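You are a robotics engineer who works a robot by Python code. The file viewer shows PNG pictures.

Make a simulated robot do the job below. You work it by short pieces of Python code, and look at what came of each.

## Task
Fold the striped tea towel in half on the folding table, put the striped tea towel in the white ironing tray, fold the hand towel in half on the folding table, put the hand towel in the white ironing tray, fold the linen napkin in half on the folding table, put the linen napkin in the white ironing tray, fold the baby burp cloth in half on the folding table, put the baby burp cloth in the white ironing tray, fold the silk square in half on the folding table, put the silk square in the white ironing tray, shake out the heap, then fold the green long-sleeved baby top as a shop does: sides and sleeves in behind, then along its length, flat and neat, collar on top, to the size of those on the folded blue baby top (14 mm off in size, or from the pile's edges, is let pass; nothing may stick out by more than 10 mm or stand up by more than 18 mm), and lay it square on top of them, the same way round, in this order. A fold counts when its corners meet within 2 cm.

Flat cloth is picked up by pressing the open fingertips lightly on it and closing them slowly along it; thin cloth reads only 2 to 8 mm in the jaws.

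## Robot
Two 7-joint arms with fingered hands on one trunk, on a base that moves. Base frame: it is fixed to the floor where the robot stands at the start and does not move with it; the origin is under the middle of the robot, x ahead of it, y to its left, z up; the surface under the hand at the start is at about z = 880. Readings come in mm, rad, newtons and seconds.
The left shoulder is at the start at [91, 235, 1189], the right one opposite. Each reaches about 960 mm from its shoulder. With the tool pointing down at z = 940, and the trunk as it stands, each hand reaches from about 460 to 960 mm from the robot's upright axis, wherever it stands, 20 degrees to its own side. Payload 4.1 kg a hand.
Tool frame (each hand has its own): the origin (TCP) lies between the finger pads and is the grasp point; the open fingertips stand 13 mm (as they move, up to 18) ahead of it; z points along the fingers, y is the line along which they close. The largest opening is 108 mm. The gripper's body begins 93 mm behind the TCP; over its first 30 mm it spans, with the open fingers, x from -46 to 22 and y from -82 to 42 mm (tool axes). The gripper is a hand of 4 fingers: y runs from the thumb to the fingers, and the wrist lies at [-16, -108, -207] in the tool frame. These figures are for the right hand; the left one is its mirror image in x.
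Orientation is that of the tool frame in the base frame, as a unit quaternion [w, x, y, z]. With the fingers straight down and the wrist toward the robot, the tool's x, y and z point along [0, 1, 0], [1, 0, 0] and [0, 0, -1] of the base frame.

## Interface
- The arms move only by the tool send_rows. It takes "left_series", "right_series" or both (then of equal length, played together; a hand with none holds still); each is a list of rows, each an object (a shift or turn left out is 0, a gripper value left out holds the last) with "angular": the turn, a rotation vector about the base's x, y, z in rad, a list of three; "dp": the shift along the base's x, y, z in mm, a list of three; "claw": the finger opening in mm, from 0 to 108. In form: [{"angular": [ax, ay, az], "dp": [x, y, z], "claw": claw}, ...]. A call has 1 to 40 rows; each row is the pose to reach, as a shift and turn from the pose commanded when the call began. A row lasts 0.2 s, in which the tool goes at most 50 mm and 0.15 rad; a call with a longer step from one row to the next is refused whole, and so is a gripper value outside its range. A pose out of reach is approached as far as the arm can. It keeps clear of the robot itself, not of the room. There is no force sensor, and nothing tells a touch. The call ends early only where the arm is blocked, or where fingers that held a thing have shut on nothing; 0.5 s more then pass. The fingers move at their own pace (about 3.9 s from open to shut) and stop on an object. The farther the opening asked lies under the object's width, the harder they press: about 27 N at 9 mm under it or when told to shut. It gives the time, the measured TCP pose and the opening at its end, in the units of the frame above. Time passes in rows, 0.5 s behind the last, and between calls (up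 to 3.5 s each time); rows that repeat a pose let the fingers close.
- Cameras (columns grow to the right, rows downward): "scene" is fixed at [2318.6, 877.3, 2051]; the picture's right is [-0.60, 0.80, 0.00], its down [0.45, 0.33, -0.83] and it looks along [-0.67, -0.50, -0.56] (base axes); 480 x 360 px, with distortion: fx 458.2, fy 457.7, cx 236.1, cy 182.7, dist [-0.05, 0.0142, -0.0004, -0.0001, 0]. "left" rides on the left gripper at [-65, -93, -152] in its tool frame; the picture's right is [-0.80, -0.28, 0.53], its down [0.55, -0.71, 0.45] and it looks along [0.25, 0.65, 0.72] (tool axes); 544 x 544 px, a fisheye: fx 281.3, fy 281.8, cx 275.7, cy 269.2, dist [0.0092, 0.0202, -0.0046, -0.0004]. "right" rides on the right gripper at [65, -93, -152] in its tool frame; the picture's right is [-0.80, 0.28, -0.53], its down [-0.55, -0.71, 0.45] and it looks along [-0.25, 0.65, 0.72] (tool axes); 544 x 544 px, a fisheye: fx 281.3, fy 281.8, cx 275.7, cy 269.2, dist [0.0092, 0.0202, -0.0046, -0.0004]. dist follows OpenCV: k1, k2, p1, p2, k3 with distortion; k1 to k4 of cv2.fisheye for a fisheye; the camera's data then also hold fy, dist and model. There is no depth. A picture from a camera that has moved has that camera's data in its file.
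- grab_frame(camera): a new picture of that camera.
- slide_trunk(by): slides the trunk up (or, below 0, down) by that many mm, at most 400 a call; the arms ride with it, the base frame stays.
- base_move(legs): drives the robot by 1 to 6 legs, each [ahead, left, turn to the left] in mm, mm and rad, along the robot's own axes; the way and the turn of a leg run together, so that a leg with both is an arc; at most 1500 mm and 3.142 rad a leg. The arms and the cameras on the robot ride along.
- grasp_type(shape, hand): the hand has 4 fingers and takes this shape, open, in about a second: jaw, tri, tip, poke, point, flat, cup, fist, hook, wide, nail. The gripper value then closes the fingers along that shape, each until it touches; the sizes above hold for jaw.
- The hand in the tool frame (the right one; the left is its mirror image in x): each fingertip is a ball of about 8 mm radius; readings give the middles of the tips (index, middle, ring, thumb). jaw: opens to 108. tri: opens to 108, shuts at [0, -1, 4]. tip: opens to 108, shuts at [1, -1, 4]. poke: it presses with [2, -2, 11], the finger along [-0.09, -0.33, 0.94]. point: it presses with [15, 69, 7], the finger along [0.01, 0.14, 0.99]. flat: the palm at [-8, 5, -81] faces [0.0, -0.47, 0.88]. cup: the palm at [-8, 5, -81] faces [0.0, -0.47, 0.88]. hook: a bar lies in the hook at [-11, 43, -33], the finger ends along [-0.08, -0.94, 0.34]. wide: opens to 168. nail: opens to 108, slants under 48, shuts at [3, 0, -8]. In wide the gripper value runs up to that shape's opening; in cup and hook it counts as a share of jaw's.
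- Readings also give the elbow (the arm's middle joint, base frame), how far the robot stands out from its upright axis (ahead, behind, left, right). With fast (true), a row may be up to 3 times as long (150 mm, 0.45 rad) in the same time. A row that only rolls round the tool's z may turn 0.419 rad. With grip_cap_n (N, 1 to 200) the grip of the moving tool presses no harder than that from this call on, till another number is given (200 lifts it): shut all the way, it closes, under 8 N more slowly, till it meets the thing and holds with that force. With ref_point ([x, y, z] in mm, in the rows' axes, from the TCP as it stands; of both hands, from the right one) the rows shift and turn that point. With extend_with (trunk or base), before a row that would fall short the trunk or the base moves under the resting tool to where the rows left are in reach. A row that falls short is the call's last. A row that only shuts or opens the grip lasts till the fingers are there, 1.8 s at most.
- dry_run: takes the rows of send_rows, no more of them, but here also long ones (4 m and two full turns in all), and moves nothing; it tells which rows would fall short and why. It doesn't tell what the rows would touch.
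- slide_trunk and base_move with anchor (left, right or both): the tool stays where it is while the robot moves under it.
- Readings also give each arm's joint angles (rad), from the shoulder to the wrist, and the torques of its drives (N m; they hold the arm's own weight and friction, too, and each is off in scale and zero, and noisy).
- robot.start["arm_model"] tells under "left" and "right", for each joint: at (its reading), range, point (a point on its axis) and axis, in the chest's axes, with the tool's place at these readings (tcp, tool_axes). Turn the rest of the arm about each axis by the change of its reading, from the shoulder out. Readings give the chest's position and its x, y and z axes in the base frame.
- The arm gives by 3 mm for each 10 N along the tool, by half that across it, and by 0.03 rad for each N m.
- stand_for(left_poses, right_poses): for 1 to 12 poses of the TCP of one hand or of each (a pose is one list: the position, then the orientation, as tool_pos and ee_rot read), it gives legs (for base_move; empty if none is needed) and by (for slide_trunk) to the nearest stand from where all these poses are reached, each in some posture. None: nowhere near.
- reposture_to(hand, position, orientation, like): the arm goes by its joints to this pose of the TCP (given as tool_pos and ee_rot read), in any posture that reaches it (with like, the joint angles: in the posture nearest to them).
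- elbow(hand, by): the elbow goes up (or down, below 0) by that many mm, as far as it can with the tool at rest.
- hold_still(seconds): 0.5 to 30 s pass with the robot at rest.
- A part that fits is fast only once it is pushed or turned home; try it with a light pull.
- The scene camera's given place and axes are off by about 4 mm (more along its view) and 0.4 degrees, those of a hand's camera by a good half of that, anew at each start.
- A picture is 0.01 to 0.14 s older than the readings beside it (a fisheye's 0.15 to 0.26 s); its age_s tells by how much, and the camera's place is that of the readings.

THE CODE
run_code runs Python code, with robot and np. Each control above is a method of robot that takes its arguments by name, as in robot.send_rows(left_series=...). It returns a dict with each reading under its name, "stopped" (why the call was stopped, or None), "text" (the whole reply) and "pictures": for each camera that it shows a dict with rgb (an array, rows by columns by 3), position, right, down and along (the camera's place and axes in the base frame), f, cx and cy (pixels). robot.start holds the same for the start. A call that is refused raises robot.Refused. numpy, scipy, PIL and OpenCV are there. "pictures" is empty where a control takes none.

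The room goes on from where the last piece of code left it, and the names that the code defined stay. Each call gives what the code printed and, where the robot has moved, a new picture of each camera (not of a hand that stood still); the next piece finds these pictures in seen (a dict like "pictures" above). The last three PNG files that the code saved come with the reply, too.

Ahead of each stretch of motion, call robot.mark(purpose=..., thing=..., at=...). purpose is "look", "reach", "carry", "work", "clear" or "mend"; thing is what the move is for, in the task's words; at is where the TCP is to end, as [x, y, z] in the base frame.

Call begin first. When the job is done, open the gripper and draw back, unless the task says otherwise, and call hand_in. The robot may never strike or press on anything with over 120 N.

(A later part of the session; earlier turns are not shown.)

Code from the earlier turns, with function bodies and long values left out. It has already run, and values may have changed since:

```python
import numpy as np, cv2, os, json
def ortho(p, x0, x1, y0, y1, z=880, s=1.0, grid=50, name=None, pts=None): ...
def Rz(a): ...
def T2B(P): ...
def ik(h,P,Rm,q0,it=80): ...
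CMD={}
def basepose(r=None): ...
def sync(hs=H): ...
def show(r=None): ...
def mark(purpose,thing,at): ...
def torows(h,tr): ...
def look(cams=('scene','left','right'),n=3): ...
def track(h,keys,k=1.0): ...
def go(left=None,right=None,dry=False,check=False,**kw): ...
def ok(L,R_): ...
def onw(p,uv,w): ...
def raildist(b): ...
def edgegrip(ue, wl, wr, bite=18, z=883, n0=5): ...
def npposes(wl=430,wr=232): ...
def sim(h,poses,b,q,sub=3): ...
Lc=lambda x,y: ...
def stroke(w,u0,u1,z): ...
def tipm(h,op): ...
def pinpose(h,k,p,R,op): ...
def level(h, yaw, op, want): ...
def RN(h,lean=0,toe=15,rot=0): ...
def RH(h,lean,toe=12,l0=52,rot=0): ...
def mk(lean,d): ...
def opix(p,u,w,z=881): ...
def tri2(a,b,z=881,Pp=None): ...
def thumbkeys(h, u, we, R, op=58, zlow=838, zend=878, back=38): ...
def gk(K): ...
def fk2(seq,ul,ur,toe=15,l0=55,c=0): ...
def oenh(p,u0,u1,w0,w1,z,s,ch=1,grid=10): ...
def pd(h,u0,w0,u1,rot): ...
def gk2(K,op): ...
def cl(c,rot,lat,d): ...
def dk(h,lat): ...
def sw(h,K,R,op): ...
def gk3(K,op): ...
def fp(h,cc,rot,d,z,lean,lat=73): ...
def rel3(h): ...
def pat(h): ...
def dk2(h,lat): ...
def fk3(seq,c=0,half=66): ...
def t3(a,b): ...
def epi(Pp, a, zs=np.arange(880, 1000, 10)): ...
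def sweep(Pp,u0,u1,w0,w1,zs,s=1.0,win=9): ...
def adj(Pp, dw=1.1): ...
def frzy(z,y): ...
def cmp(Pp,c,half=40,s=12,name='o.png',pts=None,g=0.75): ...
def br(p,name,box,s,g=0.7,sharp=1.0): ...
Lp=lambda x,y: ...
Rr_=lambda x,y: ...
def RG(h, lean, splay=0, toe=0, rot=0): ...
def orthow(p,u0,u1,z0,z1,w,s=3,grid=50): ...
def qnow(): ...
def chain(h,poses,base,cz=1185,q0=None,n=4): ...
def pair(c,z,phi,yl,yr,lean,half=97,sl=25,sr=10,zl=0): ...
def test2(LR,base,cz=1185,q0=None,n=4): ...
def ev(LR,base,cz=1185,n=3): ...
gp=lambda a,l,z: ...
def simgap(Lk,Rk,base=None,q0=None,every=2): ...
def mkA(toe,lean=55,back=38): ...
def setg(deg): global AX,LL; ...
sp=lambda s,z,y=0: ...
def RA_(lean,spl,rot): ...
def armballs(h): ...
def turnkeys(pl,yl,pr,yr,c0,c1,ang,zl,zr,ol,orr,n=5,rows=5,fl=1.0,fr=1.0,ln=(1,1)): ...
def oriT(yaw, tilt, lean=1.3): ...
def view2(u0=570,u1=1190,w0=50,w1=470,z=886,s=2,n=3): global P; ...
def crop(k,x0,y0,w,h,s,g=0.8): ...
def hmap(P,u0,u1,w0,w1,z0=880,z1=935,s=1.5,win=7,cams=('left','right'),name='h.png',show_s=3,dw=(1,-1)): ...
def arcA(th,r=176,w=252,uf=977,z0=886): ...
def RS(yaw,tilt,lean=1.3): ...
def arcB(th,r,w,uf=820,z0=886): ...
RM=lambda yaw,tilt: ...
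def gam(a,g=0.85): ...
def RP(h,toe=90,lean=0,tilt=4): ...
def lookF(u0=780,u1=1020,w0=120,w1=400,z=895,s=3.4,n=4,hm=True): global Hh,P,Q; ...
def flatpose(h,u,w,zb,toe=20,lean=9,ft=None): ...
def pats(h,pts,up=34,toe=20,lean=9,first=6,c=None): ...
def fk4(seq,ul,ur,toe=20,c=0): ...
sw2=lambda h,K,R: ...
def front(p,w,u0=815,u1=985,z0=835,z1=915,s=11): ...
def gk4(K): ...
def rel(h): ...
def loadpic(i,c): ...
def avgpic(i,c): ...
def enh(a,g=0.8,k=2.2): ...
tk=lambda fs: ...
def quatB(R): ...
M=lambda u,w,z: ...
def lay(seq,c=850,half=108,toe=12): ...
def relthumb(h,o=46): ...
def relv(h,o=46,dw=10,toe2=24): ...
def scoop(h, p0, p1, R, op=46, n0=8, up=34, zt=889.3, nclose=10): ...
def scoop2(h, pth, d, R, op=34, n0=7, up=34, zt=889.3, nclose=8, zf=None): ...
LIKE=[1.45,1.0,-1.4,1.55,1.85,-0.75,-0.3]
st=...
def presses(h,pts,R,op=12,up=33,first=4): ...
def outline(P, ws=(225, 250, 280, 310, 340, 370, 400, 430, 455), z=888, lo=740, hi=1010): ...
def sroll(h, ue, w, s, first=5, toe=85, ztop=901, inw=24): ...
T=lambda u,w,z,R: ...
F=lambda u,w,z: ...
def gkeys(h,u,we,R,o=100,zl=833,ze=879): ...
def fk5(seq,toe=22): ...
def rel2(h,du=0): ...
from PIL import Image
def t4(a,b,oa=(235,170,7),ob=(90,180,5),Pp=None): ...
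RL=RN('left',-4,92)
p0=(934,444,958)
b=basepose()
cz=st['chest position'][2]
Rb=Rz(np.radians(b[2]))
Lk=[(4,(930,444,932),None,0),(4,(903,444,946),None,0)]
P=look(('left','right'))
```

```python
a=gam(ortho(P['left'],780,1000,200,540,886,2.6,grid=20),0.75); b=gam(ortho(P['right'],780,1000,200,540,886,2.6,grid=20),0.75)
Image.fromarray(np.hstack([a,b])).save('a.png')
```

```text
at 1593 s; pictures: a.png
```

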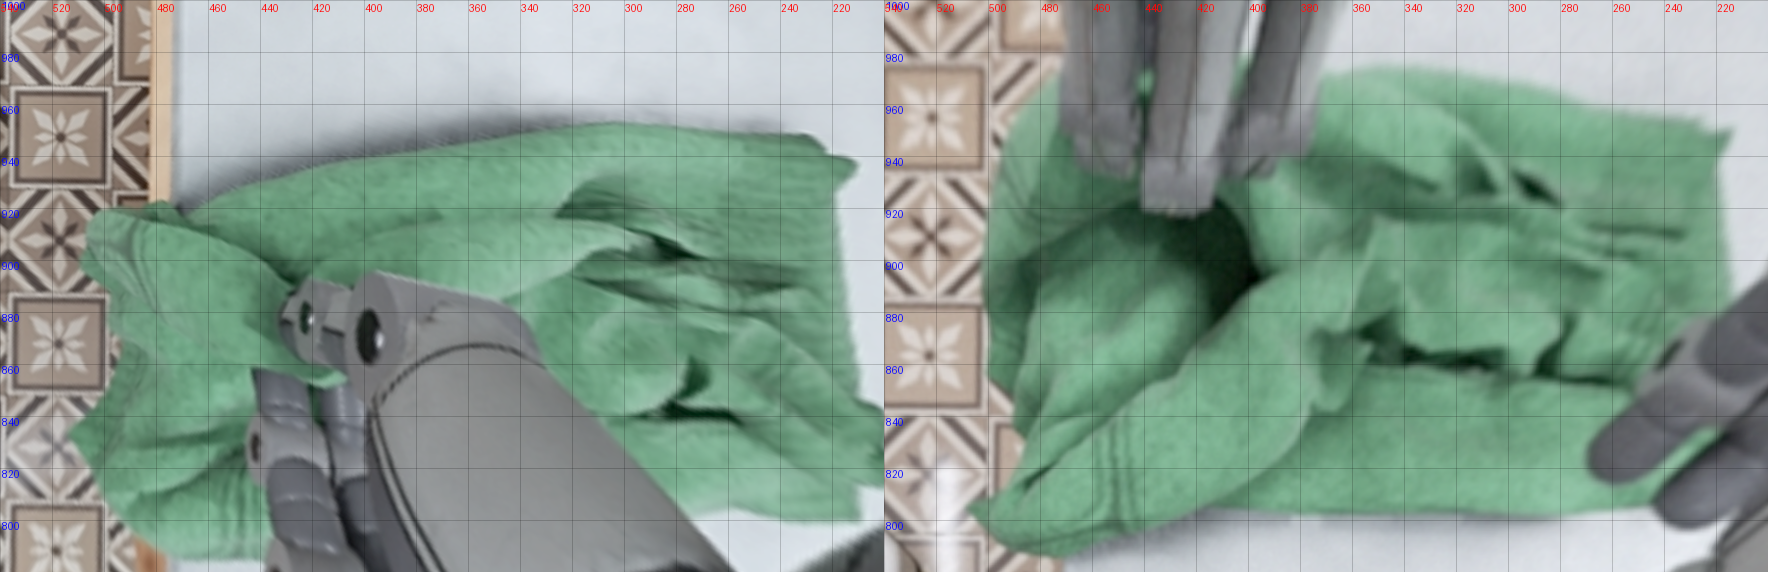

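```python
Lk=[(3,(884,445,933),RN('left',-10,92),0),(4,(876,446,905),RN('left',-14,92),0)]
print(simgap(Lk,None))
mark('mend','green long-sleeved baby top',(876,446,905))
r=go(Lk,None,check=True)
P=look(('left','right'))
a=gam(ortho(P['left'],780,1000,200,540,888,2.6,grid=20),0.75); b=gam(ortho(P['right'],780,1000,200,540,888,2.6,grid=20),0.75)
Image.fromarray(np.hstack([a,b])).save('a.png')
cmp(P,(895,440,900),half=90,s=4.9,name='b.png')
```

```text
('err', 0, 'mg', np.float64(0.16), 'min gap', 73, 'lowest elbow', 1265)
t 1594.9 stopped None base [880.4 998.1 -90. ] chest z 1179.7
  left [875.4 446.7 904.6] off cmd [-0.6  0.7 -0.4] rot 0.001 open 11.6 q [ 1.9   0.65 -1.99  1.95  1.9  -0.49 -0.21]
  right [ 755.4  345.9 1000.2] off cmd [0.4 0.9 0.2] rot 0.002 open 23.1 q [ 2.09  0.96 -2.49  1.87  0.45  0.16  1.49]
at 1595 s; pictures: scene, left, a.png, b.png
```

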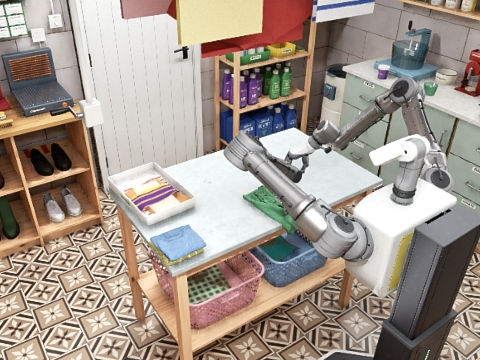

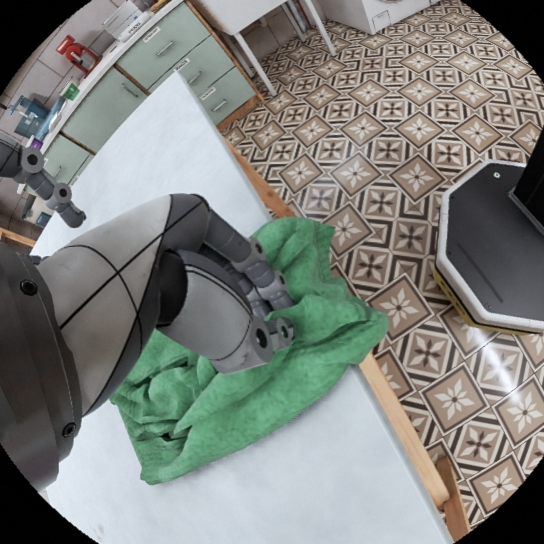

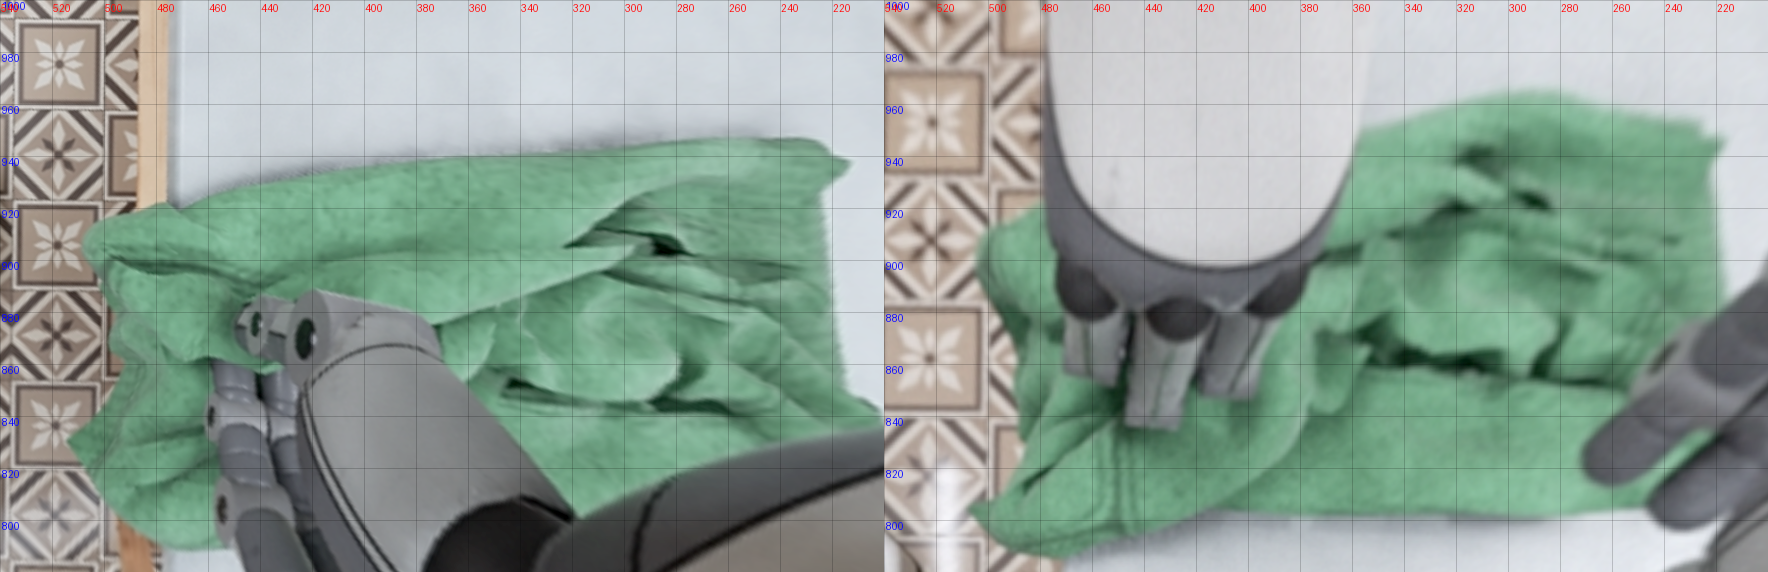

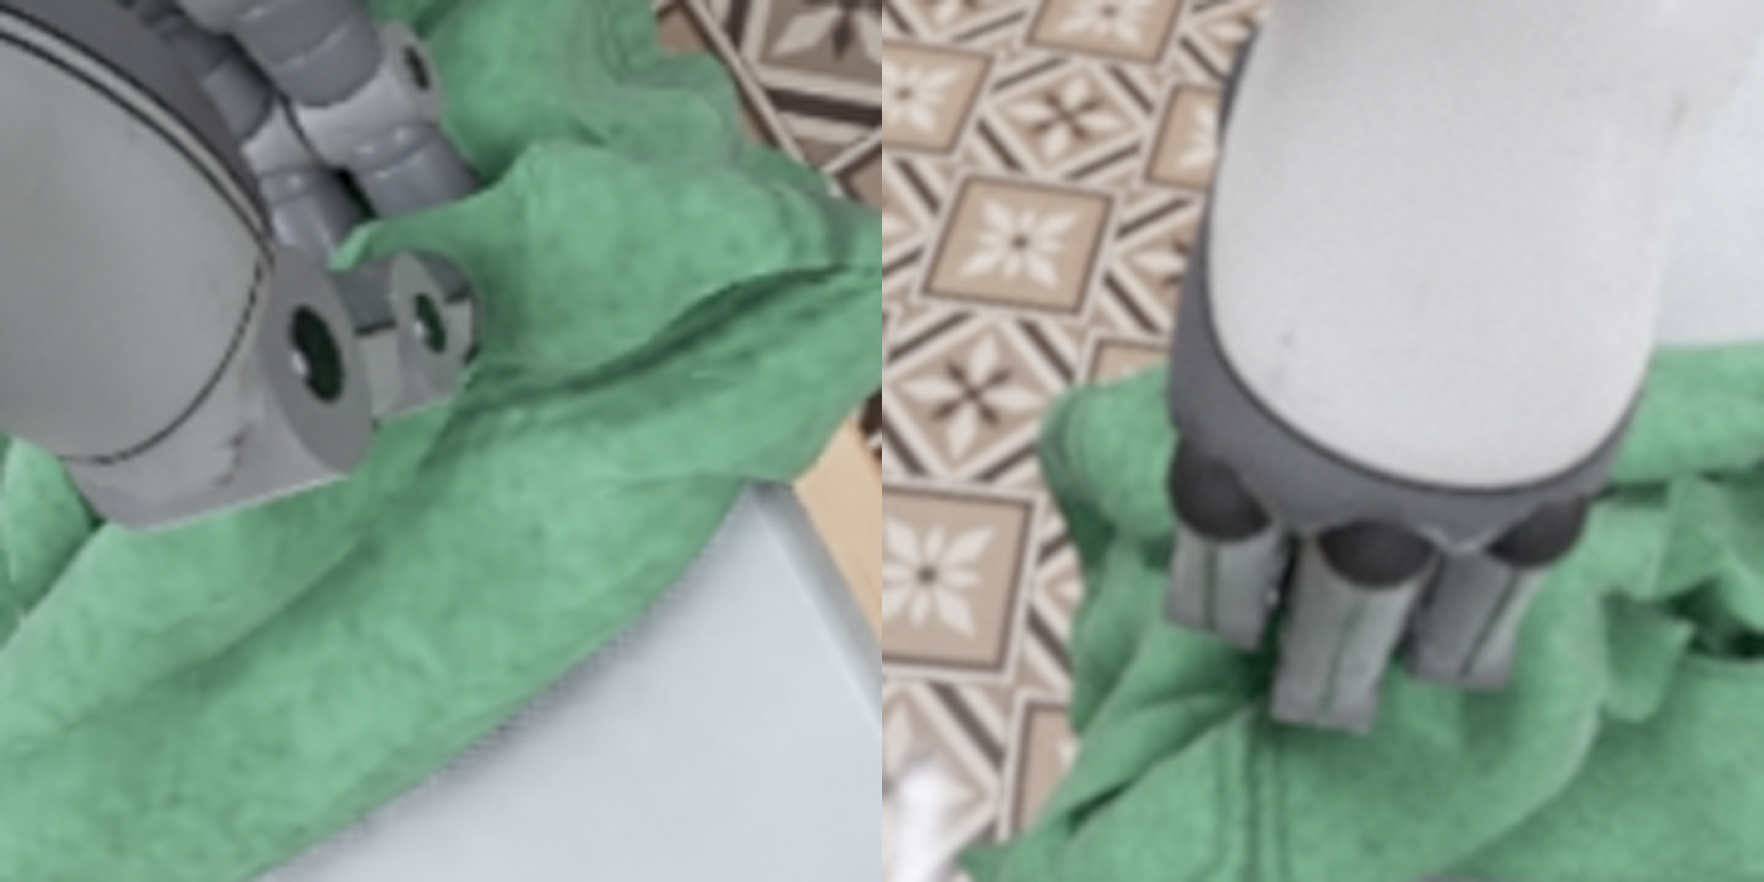

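```python
R0=CMD['left'][1]; m=CMD['left'][0]+R0@tipm('left',10)[1]
p1=pinpose('left',1,m+[-3,0,1],R0,40)
Lk=[(7,p1,None,40),(1,None,None,40),(3,p1+[-8,0,38],None,40),(4,(930,425,985),RN('left',0,85),36),(5,(1000,350,1000),RN('left',3,66),30)]
print(np.round(p1),simgap(Lk,None))
mark('mend','green long-sleeved baby top',(1000,350,1000))
r=go(Lk,None,check=True)
P=look(('left','right')); PO2=P
a=gam(ortho(P['left'],760,1000,180,540,893,2.5,grid=20),0.75); b=gam(ortho(P['right'],760,1000,180,540,893,2.5,grid=20),0.75)
Image.fromarray(np.hstack([a,b])).save('a.png')
cmp(P,(880,410,895),half=115,s=3.8,name='b.png')
o=outline(P,ws=(250,280,310,340,370,400,430,455,470))
```

```text
[888. 445. 910.] ('err', 0, 'mg', np.float64(0.16), 'min gap', 72, 'lowest elbow', 1267)
t 1599.8 stopped None base [880.4 998.1 -90. ] chest z 1179.4
  left [1001.   350.9 1000.3] off cmd [1.  0.9 0.3] rot 0.005 open 31.1 q [ 1.86  1.08 -1.9   1.91  2.05 -0.43 -0.25]
  right [ 756.   346.  1000.4] off cmd [1.  1.  0.4] rot 0.002 open 23.1 q [ 2.09  0.96 -2.49  1.87  0.45  0.16  1.49]
w    [250 280 310 340 370 400 430 455 470]
-u   [751. 801. 802. 801. 801. 802. 798. 790. 784.]
+u   [953. 953. 951. 948. 948. 943. 938. 930. 930.]
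wide [202. 152. 150. 148. 146. 140. 140. 140. 146.]
at 1600 s; pictures: scene, left, a.png, b.png
```

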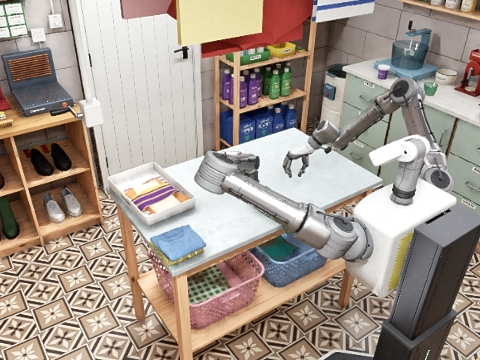

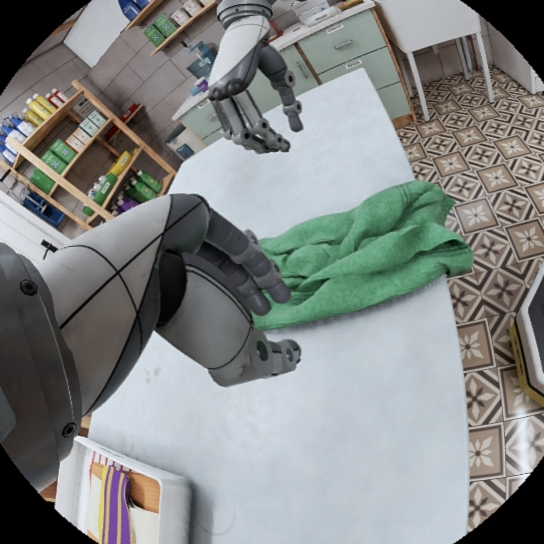

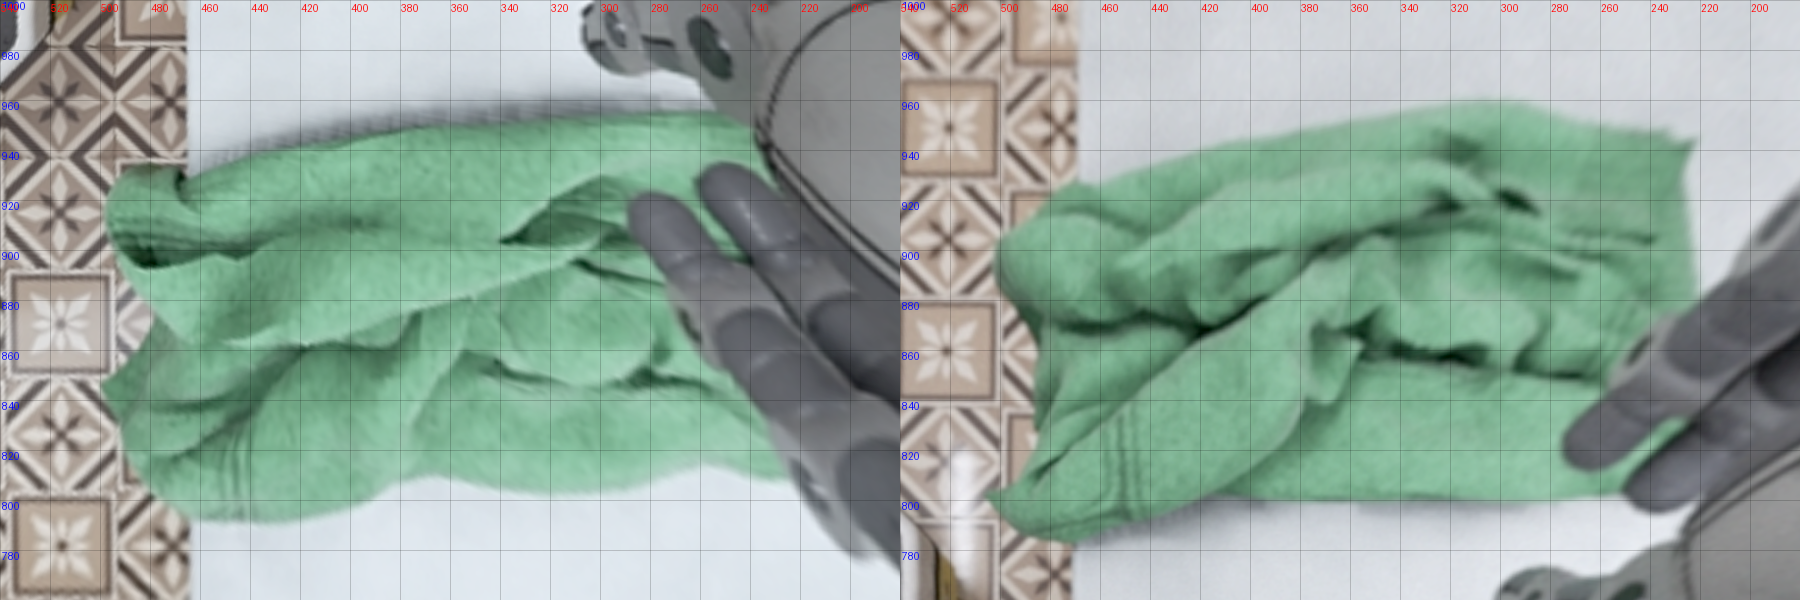

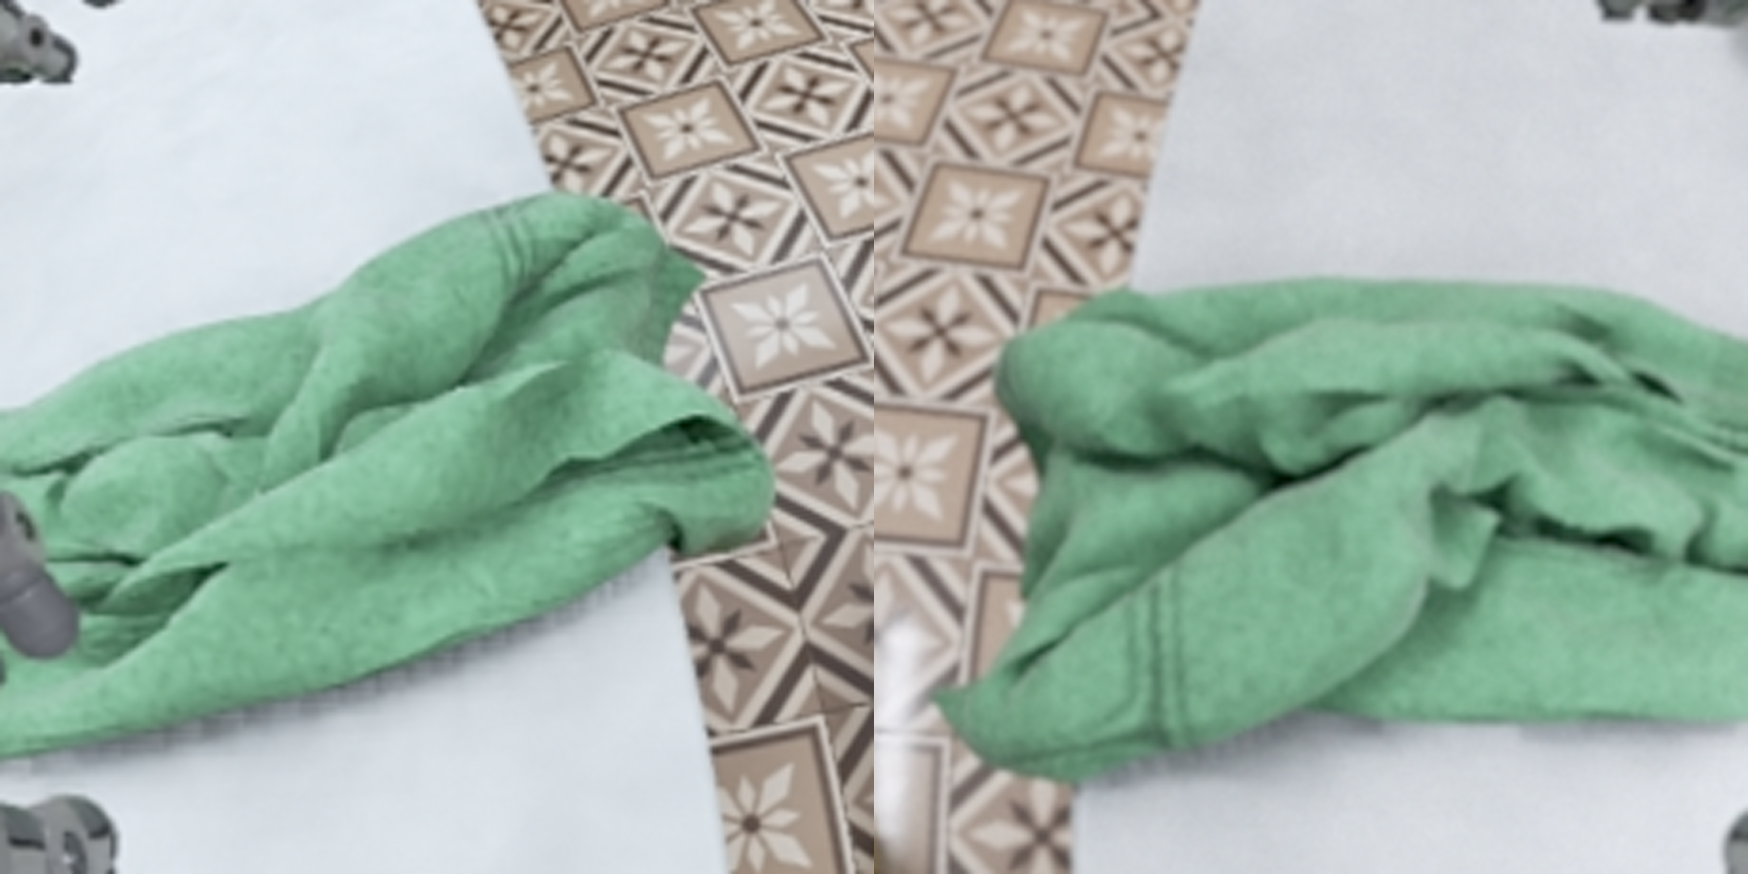

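```python
Hh,Qq=hmap(P,770,990,240,520,z0=875,z1=935,show_s=4)
cmp(P,(880,410,895),half=115,s=3.8,name='b.png')
for n,a,b in (('ridge top',(565,365),(1160,395)),('capB',(772,480),(1000,365)),('ridge mid',(330,470),(1440,340)),('A point',(700,272),(935,695)),('A kink',(325,345),(1430,570))): print(n,t3(a,b))
```

```text
ridge top (array([878.4, 452.5, 910.9]), 2.3)
capB (array([907.6, 502.4, 875.9]), 2.1)
ridge mid (array([899.9, 381.2, 921.6]), 1.6)
A point (array([814.1, 508.2, 859.9]), 3.4)
A kink (array([838.5, 379.7, 902.3]), 0.4)
at 1600 s; pictures: h.png, b.png
```

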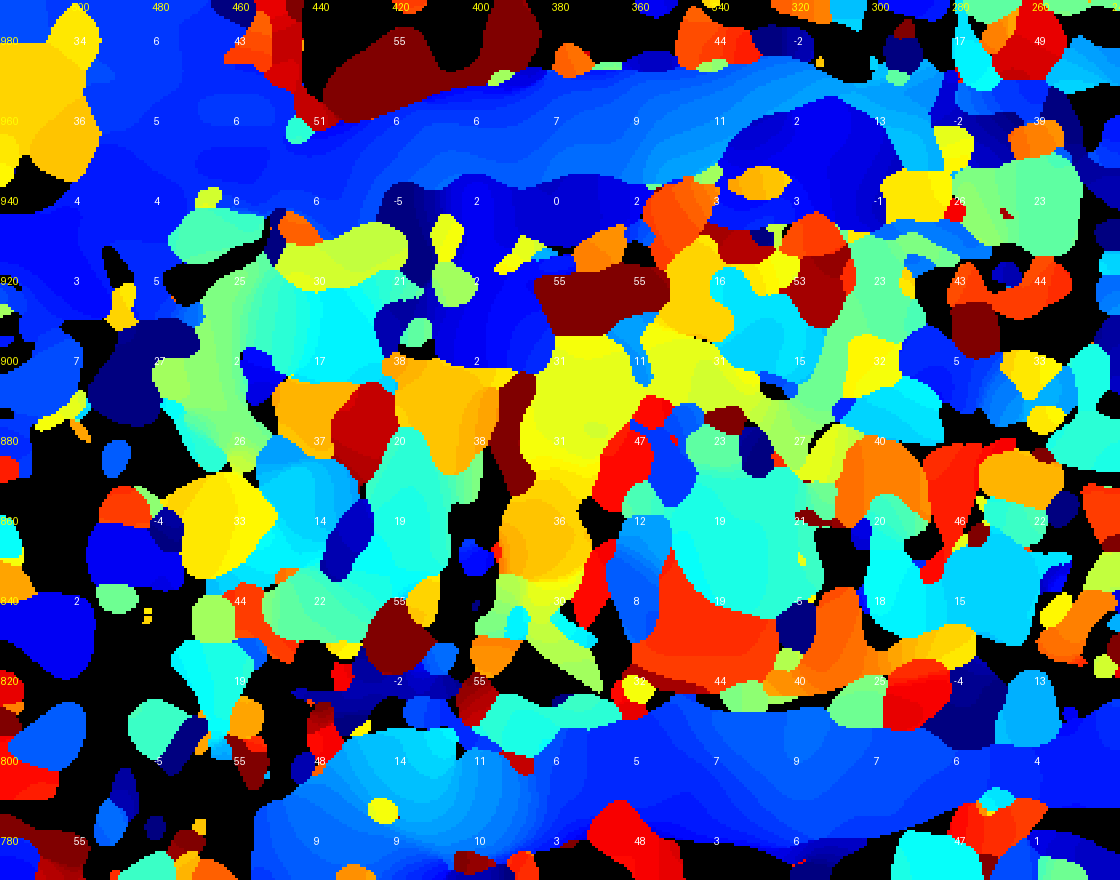

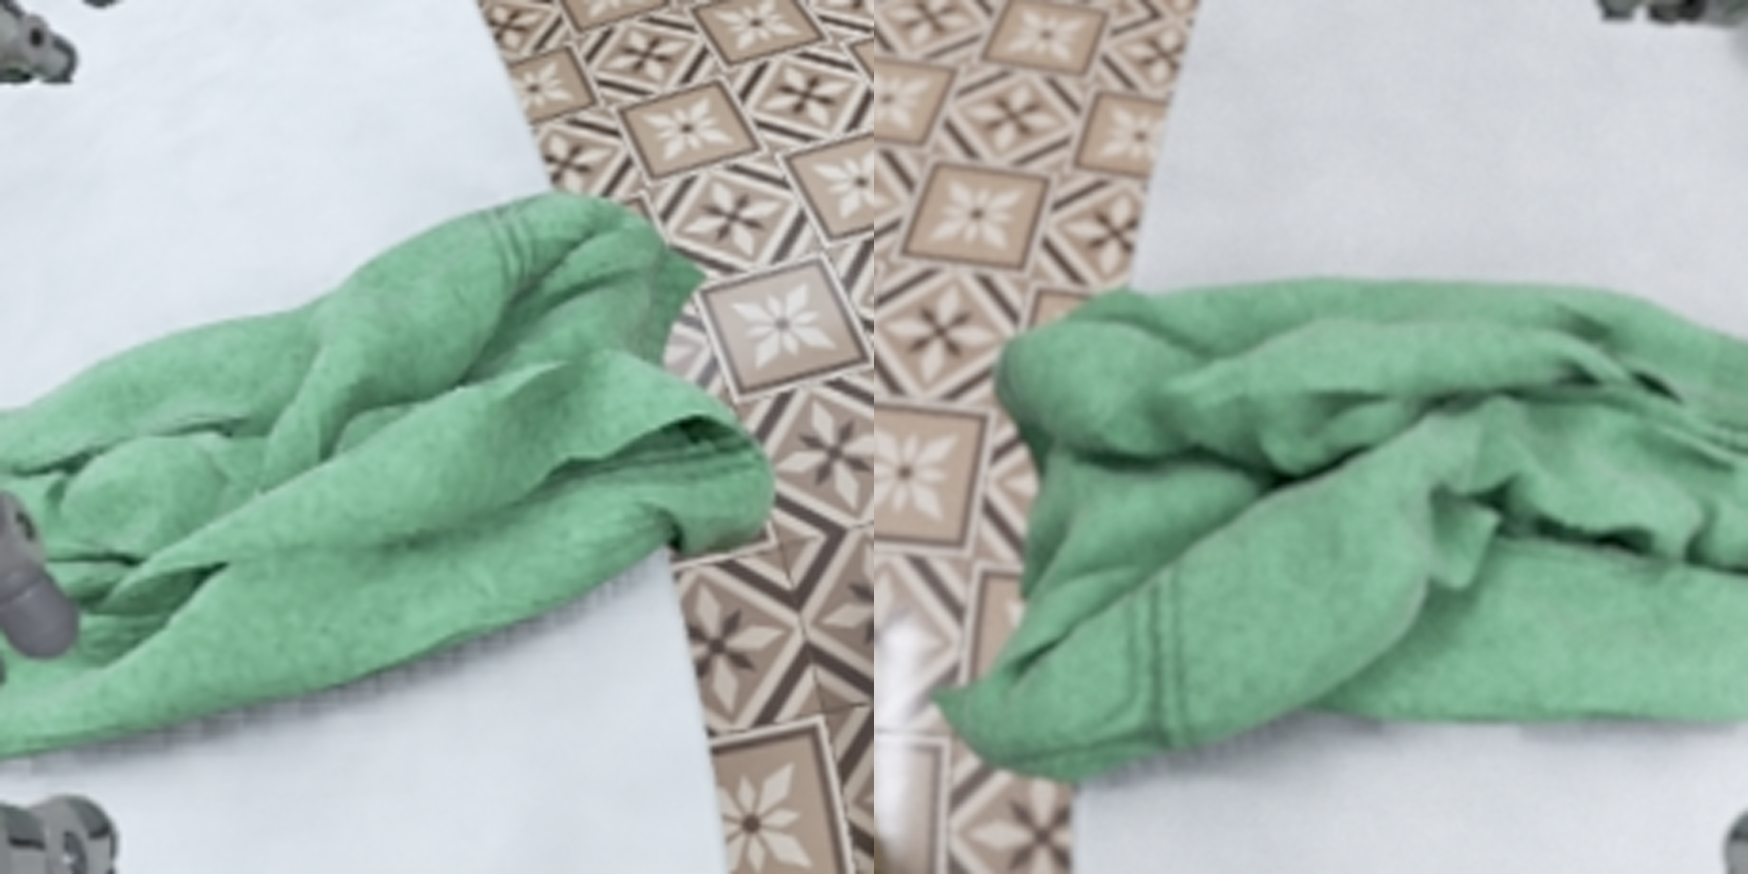

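```python
RLp=RP('left',toe=88,lean=0)
Lk=presses('left',[(912,318,900,-6,0),(904,362,901.5,-8,0),(898,405,901,-8,0),(893,446,900,-8,0)],RLp,op=12,up=36,first=6)
Lk+=[(5,(1000,370,1000),RN('left',3,66),24)]
print(simgap(Lk,None))
mark('work','green long-sleeved baby top',(893,446,900))
r=go(Lk,None,check=True)
P=look(('left','right')); PO3=P
a=gam(ortho(P['left'],760,1000,180,540,893,2.5,grid=20),0.75); b=gam(ortho(P['right'],760,1000,180,540,893,2.5,grid=20),0.75)
Image.fromarray(np.hstack([a,b])).save('a.png')
cmp(P,(880,410,895),half=115,s=3.8,name='b.png')
o=outline(P,ws=(280,310,340,370,400,430,455,470))
```

```text
('err', 0, 'mg', np.float64(0.16), 'min gap', 62, 'lowest elbow', 1166)
t 1609.0 stopped None base [880.4 998.1 -90. ] chest z 1179.4
  left [1000.4  370.7 1001. ] off cmd [0.4 0.7 1. ] rot 0.008 open 23.6 q [ 1.92  1.09 -1.98  1.99  2.02 -0.36 -0.2 ]
  right [ 756.4  346.1 1000.6] off cmd [1.4 1.1 0.6] rot 0.002 open 23.1 q [ 2.09  0.96 -2.49  1.87  0.45  0.16  1.49]
w    [280 310 340 370 400 430 455 470]
-u   [802. 802. 802. 802. 803. 798. 790. 784.]
+u   [955. 956. 954. 951. 946. 940. 932. 928.]
wide [154. 154. 152. 150. 142. 142. 142. 144.]
at 1609 s; pictures: scene, left, a.png, b.png
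```

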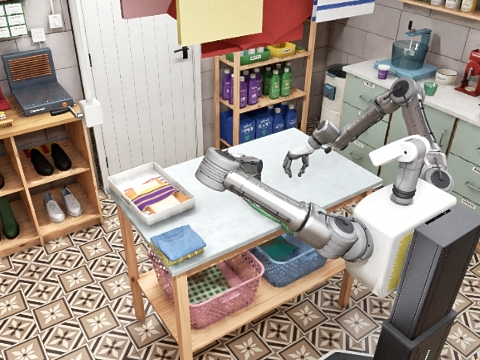

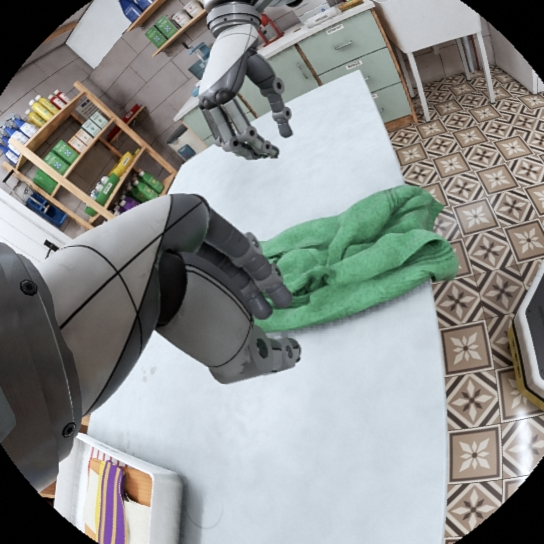

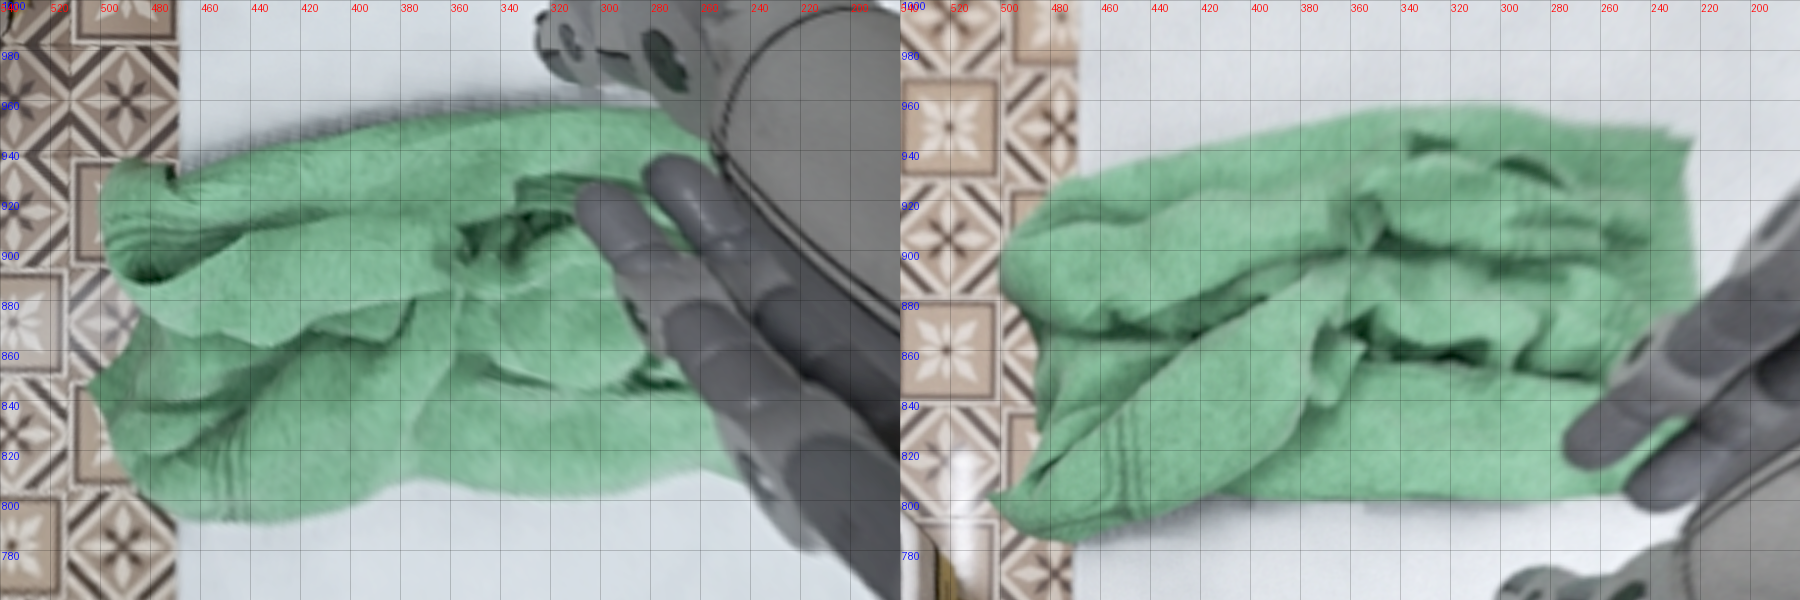

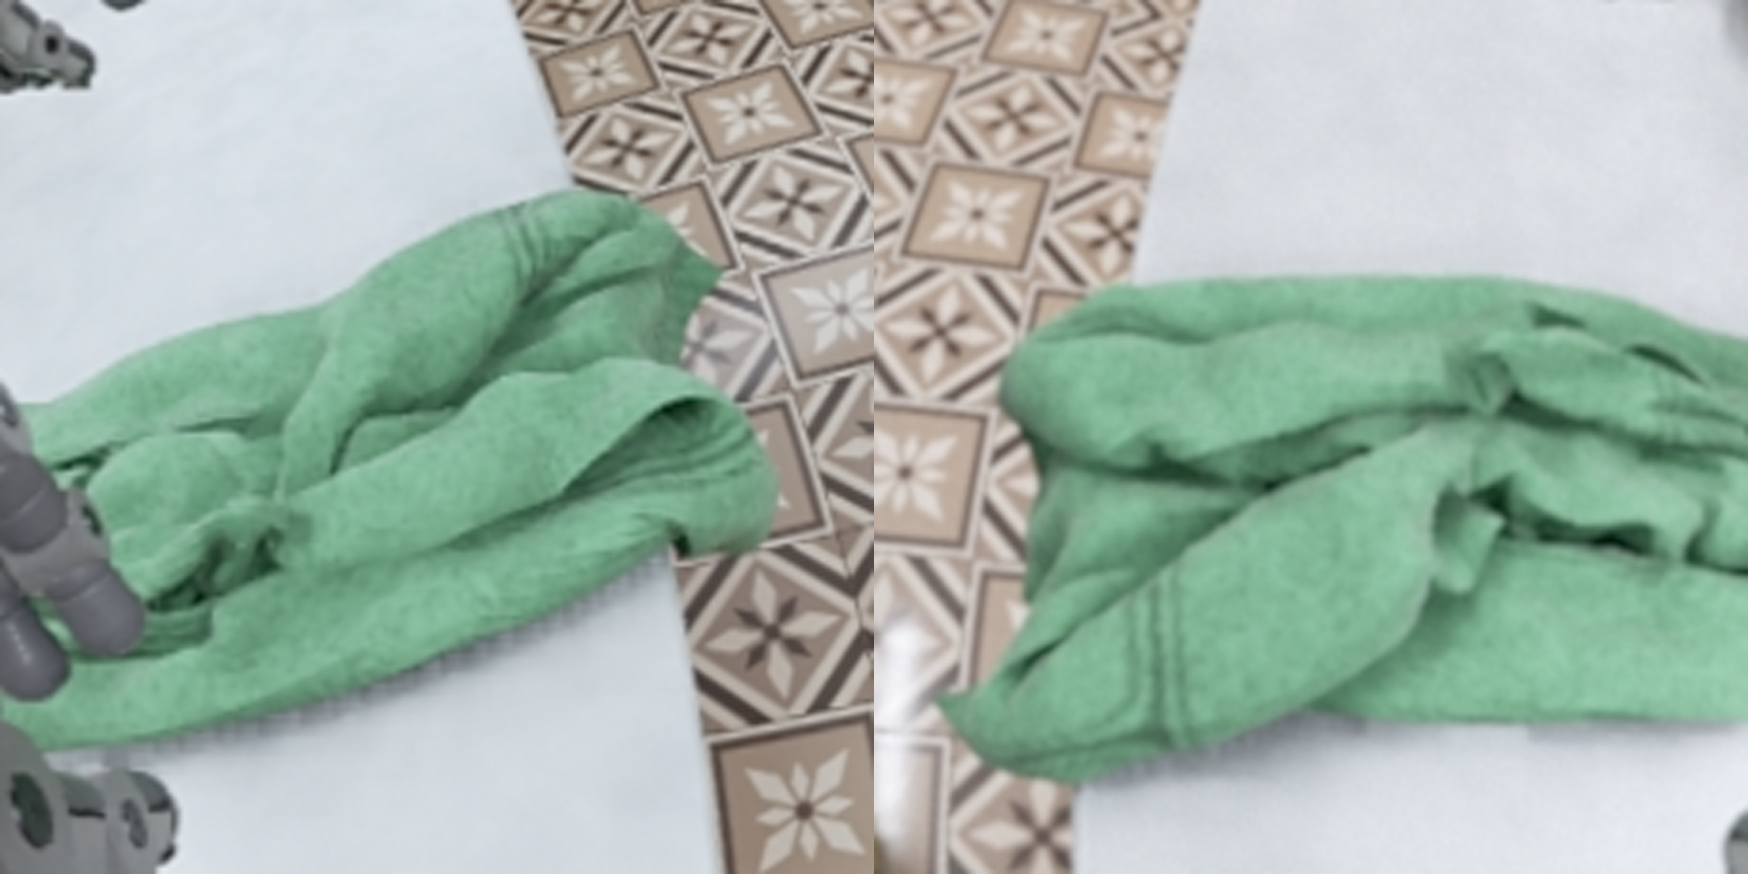

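```python
RLg=RH('left',55,toe=22,l0=55); RRg=RH('right',55,toe=22,l0=55)
pl,ol=thumbkeys('left',912,472,RLg,op=76,zlow=832,back=46)[0]; pr,or_=thumbkeys('right',800,474,RRg,op=76,zlow=832,back=46)[0]
print(np.round(pl),np.round(pr))
def ikT(h,p,R,q0,n=100):
    b=basepose(); cz=st['chest position'][2]; Rb=Rz(np.radians(b[2]))
    q,ep,er,mg,el=ik(h,Rb.T@(np.array(p,float)-[b[0],b[1],cz])-[5,0,0],Rb.T@R,np.array(q0,float),n); return q,ep,er,mg,el[2]+cz
Rmid=RN('right',30,32); pmid=(772,500,985)
q=ikT('right',pmid,Rmid,[0.89,0.97,-1.07,2.25,0.32,-1.01,1.43]); print(np.round(q[0],2),q[1:])
qmid=q[0]
```

```text
[899. 508. 871.] [813. 510. 871.]
[ 1.71  1.2  -2.35  2.49 -0.53 -0.99  2.23] (np.float64(0.19308910517833233), np.float64(0.000410714793757712), np.float64(0.020807284132041914), np.float64(1301.7598404394876))
at 1609 s; pictures: none, as the robot has not moved
```

```python
Rm={h:RH(h,30,toe=25,l0=55) for h in('left','right')}; pm={'left':(945,410,995),'right':(785,410,995)}
qm={}
for h in pm:
    q=ikT(h,pm[h],Rm[h],[0.7,0.95,-1.07,2.25,0,-1.0,1.5]); qm[h]=q[0]; print(h,np.round(q[0],2),np.round(q[1:],2))
Lk=[(8,pm['left'],Rm['left'],50),(5,(925,505,955),RH('left',50,toe=22,l0=55),70),(3,(908,530,905),RLg,76),(3,pl+[0,6,0],None,76)]
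Rk=[(8,pm['right'],Rm['right'],50),(5,(796,505,955),RH('right',50,toe=22,l0=55),70),(3,(806,532,905),RRg,76),(3,pr+[0,6,0],None,76)]
print(simgap(Lk,Rk)); print(ok(Lk,None)); print(ok(None,Rk))
r=robot.dry_run(left_series=torows('left',track('left',Lk))); print(r['text'][:600])
```

```text
left [ 0.79  0.92 -1.09  2.34  0.01 -1.08  1.46] [1.00000e-02 0.00000e+00 1.70000e-01 1.03573e+03]
right [ 0.74  1.02 -1.05  2.36  0.02 -1.    1.46] [1.00000e-02 0.00000e+00 1.60000e-01 1.04939e+03]
('err', 0, 'mg', np.float64(0.09), 'min gap', 38, 'lowest elbow', 916)
left hand would fall short: row 7, 8, 9, 10, 11, 12, 13, 14, 15, 16, 17, 18, 19 (row 7: joint 3, 5 at its end (1 is at the shoulder); short by 6.0 mm and 0.07 rad; another posture of the arm reaches the last pose; with extend_with
OK
left hand would fall short: row 7, 8, 9, 10, 11, 12, 13, 14, 15, 16, 17, 18, 19 (row 7: joint 3, 5 at its end (1 is at the shoulder); short by 6.0 mm and 0.07 rad; another posture of the arm reaches the last pose; with extend_with the robot looks for a place from which the rows are in reach)
left fingertips at the last pose, as now bent (base frame): [[1000.0, 197.0, 884.0], [1014.0, 185.0, 884.0], [1029.0, 176.0, 888.0], [1022.0, 209.0, 853.0]]
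at 1609 s; pictures: scene
```

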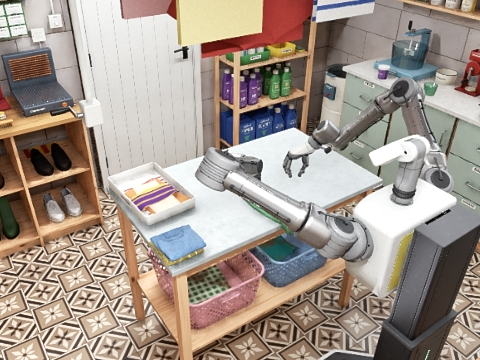

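```python
mark('reach','green long-sleeved baby top',pm['left'])
for h in ('left','right'):
    mark('reach','green long-sleeved baby top',pm[h])
    st=robot.reposture_to(hand=h,position=[float(v) for v in T2B(pm[h])],orientation=[float(v) for v in quatB(Rm[h])],like=[float(v) for v in qm[h]]); print(st['stopped'])
sync(); show()
```

```text
None
None
t 1615.2 stopped None base [880.4 998.1 -90. ] chest z 1180.2
  left [945.1 410.3 994.7] off cmd [0. 0. 0.] rot 0.000 open 23.6 q [ 0.75  0.91 -1.04  2.36  0.02 -1.09  1.4 ]
  right [784.5 410.4 994.8] off cmd [0. 0. 0.] rot 0.000 open 23.2 q [ 0.71  0.99 -1.01  2.37  0.03 -1.02  1.42]
at 1615 s; pictures: scene, right, left
```

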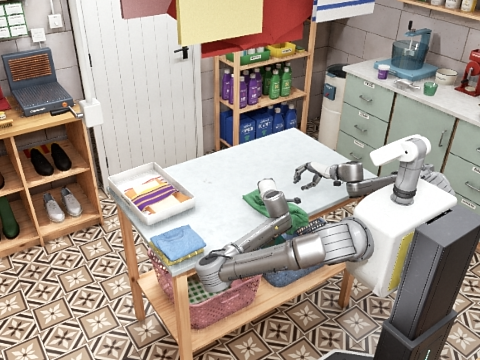

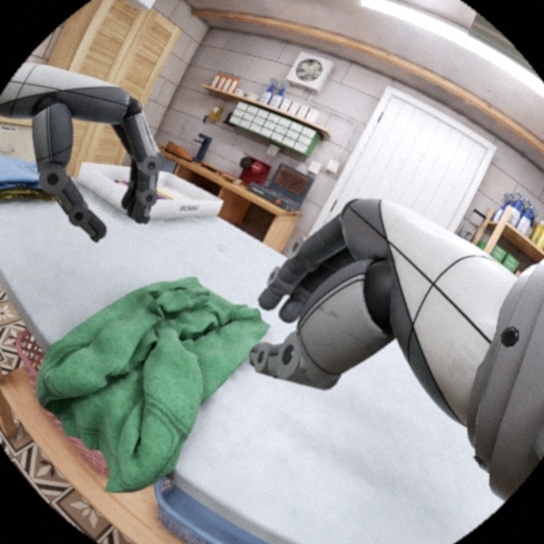

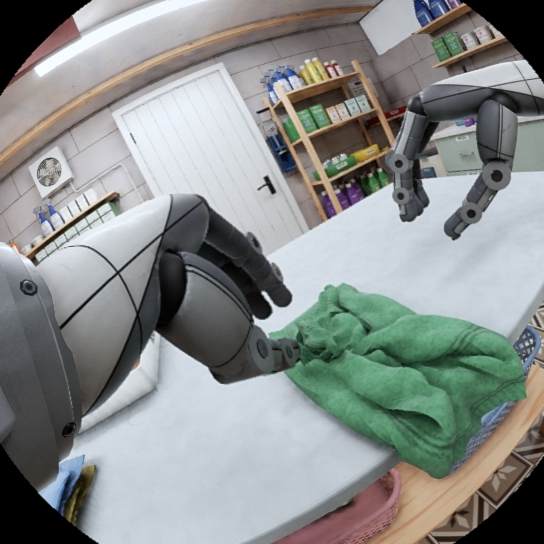

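```python
P=look(('left','right')); PO4=P
cmp(P,(860,470,880),half=110,s=4,name='a.png')
```

```text
at 1615 s; pictures: a.png
```

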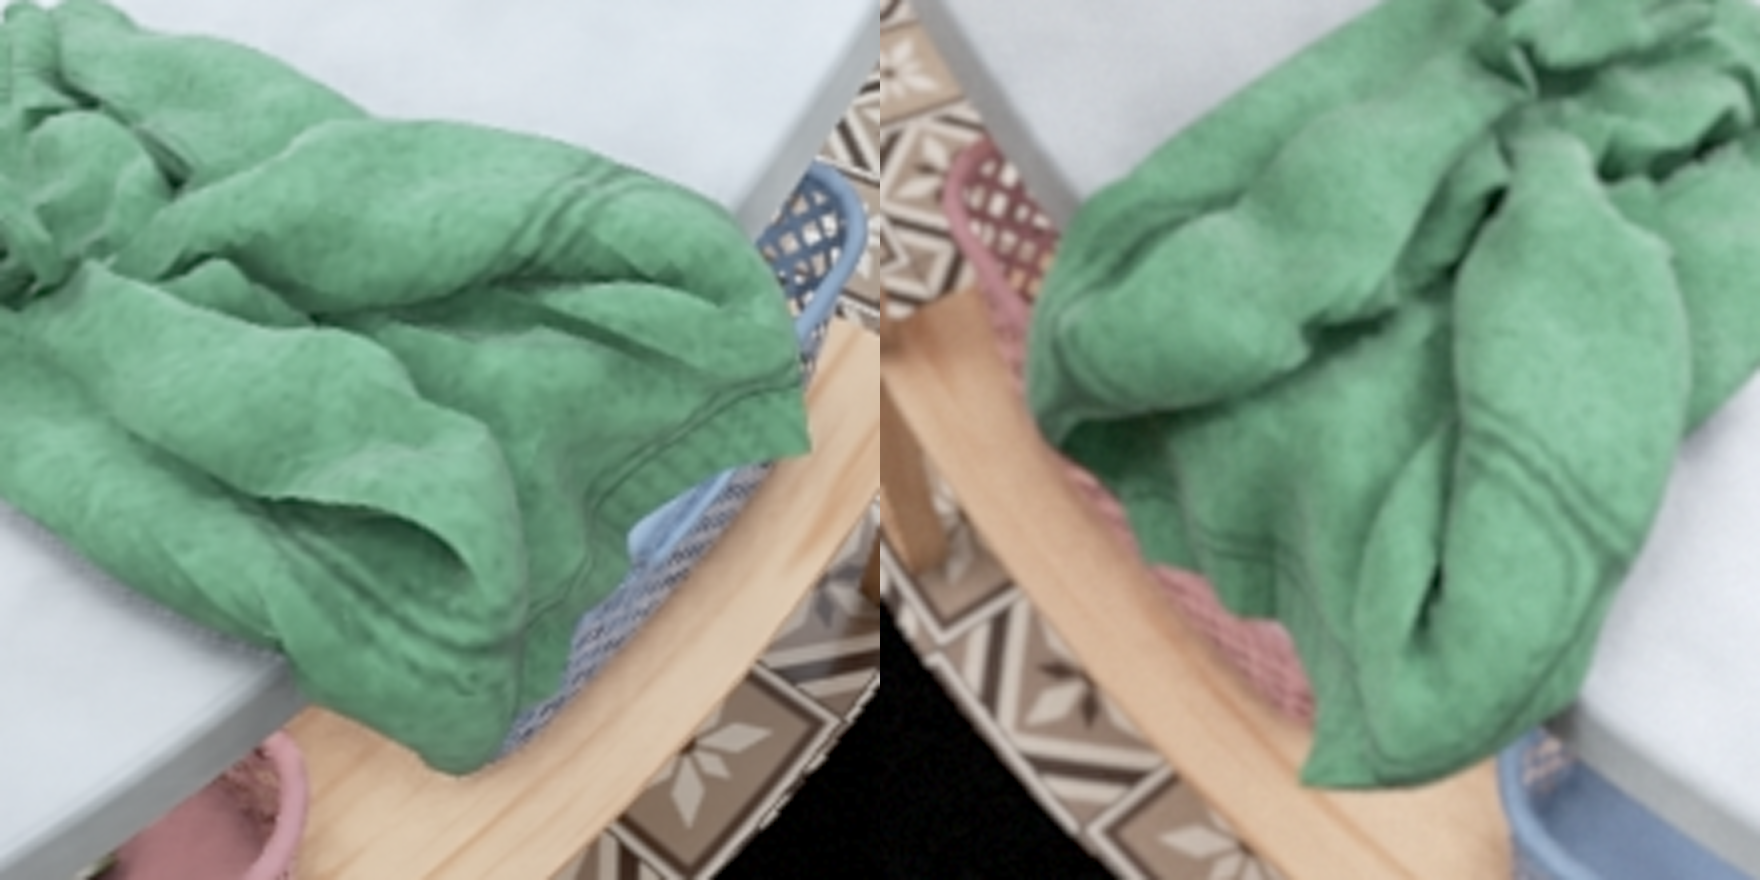

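```python
for n,a,b in (('A neck inner',(810,455),(1302,782)),('A neck outer',(800,375),(1385,775)),('B corner',(470,772),(1055,445)),('B tip',(520,635),(1062,375)),('A tip',(630,178),(1605,560)),('A inner notch',(720,305),(1425,640)),('back collar mid',(632,535),(1262,615)),('back collar B',(572,640),(1150,565))): print(n,t3(a,b))
```

```text
A neck inner (array([815.4, 512.8, 854.5]), 0.1)
A neck outer (array([804.3, 502.6, 862.7]), 0.2)
B corner (array([909.1, 498.6, 842.3]), 0.1)
B tip (array([895.6, 501.7, 887. ]), 0.9)
A tip (array([797.6, 451. , 893.4]), 0.1)
A inner notch (array([812.5, 484.9, 884.3]), 0.2)
back collar mid (array([848.4, 488.6, 845. ]), 0.6)
back collar B (array([874. , 496. , 840.7]), 2.9)
at 1615 s; pictures: none, as the robot has not moved
```

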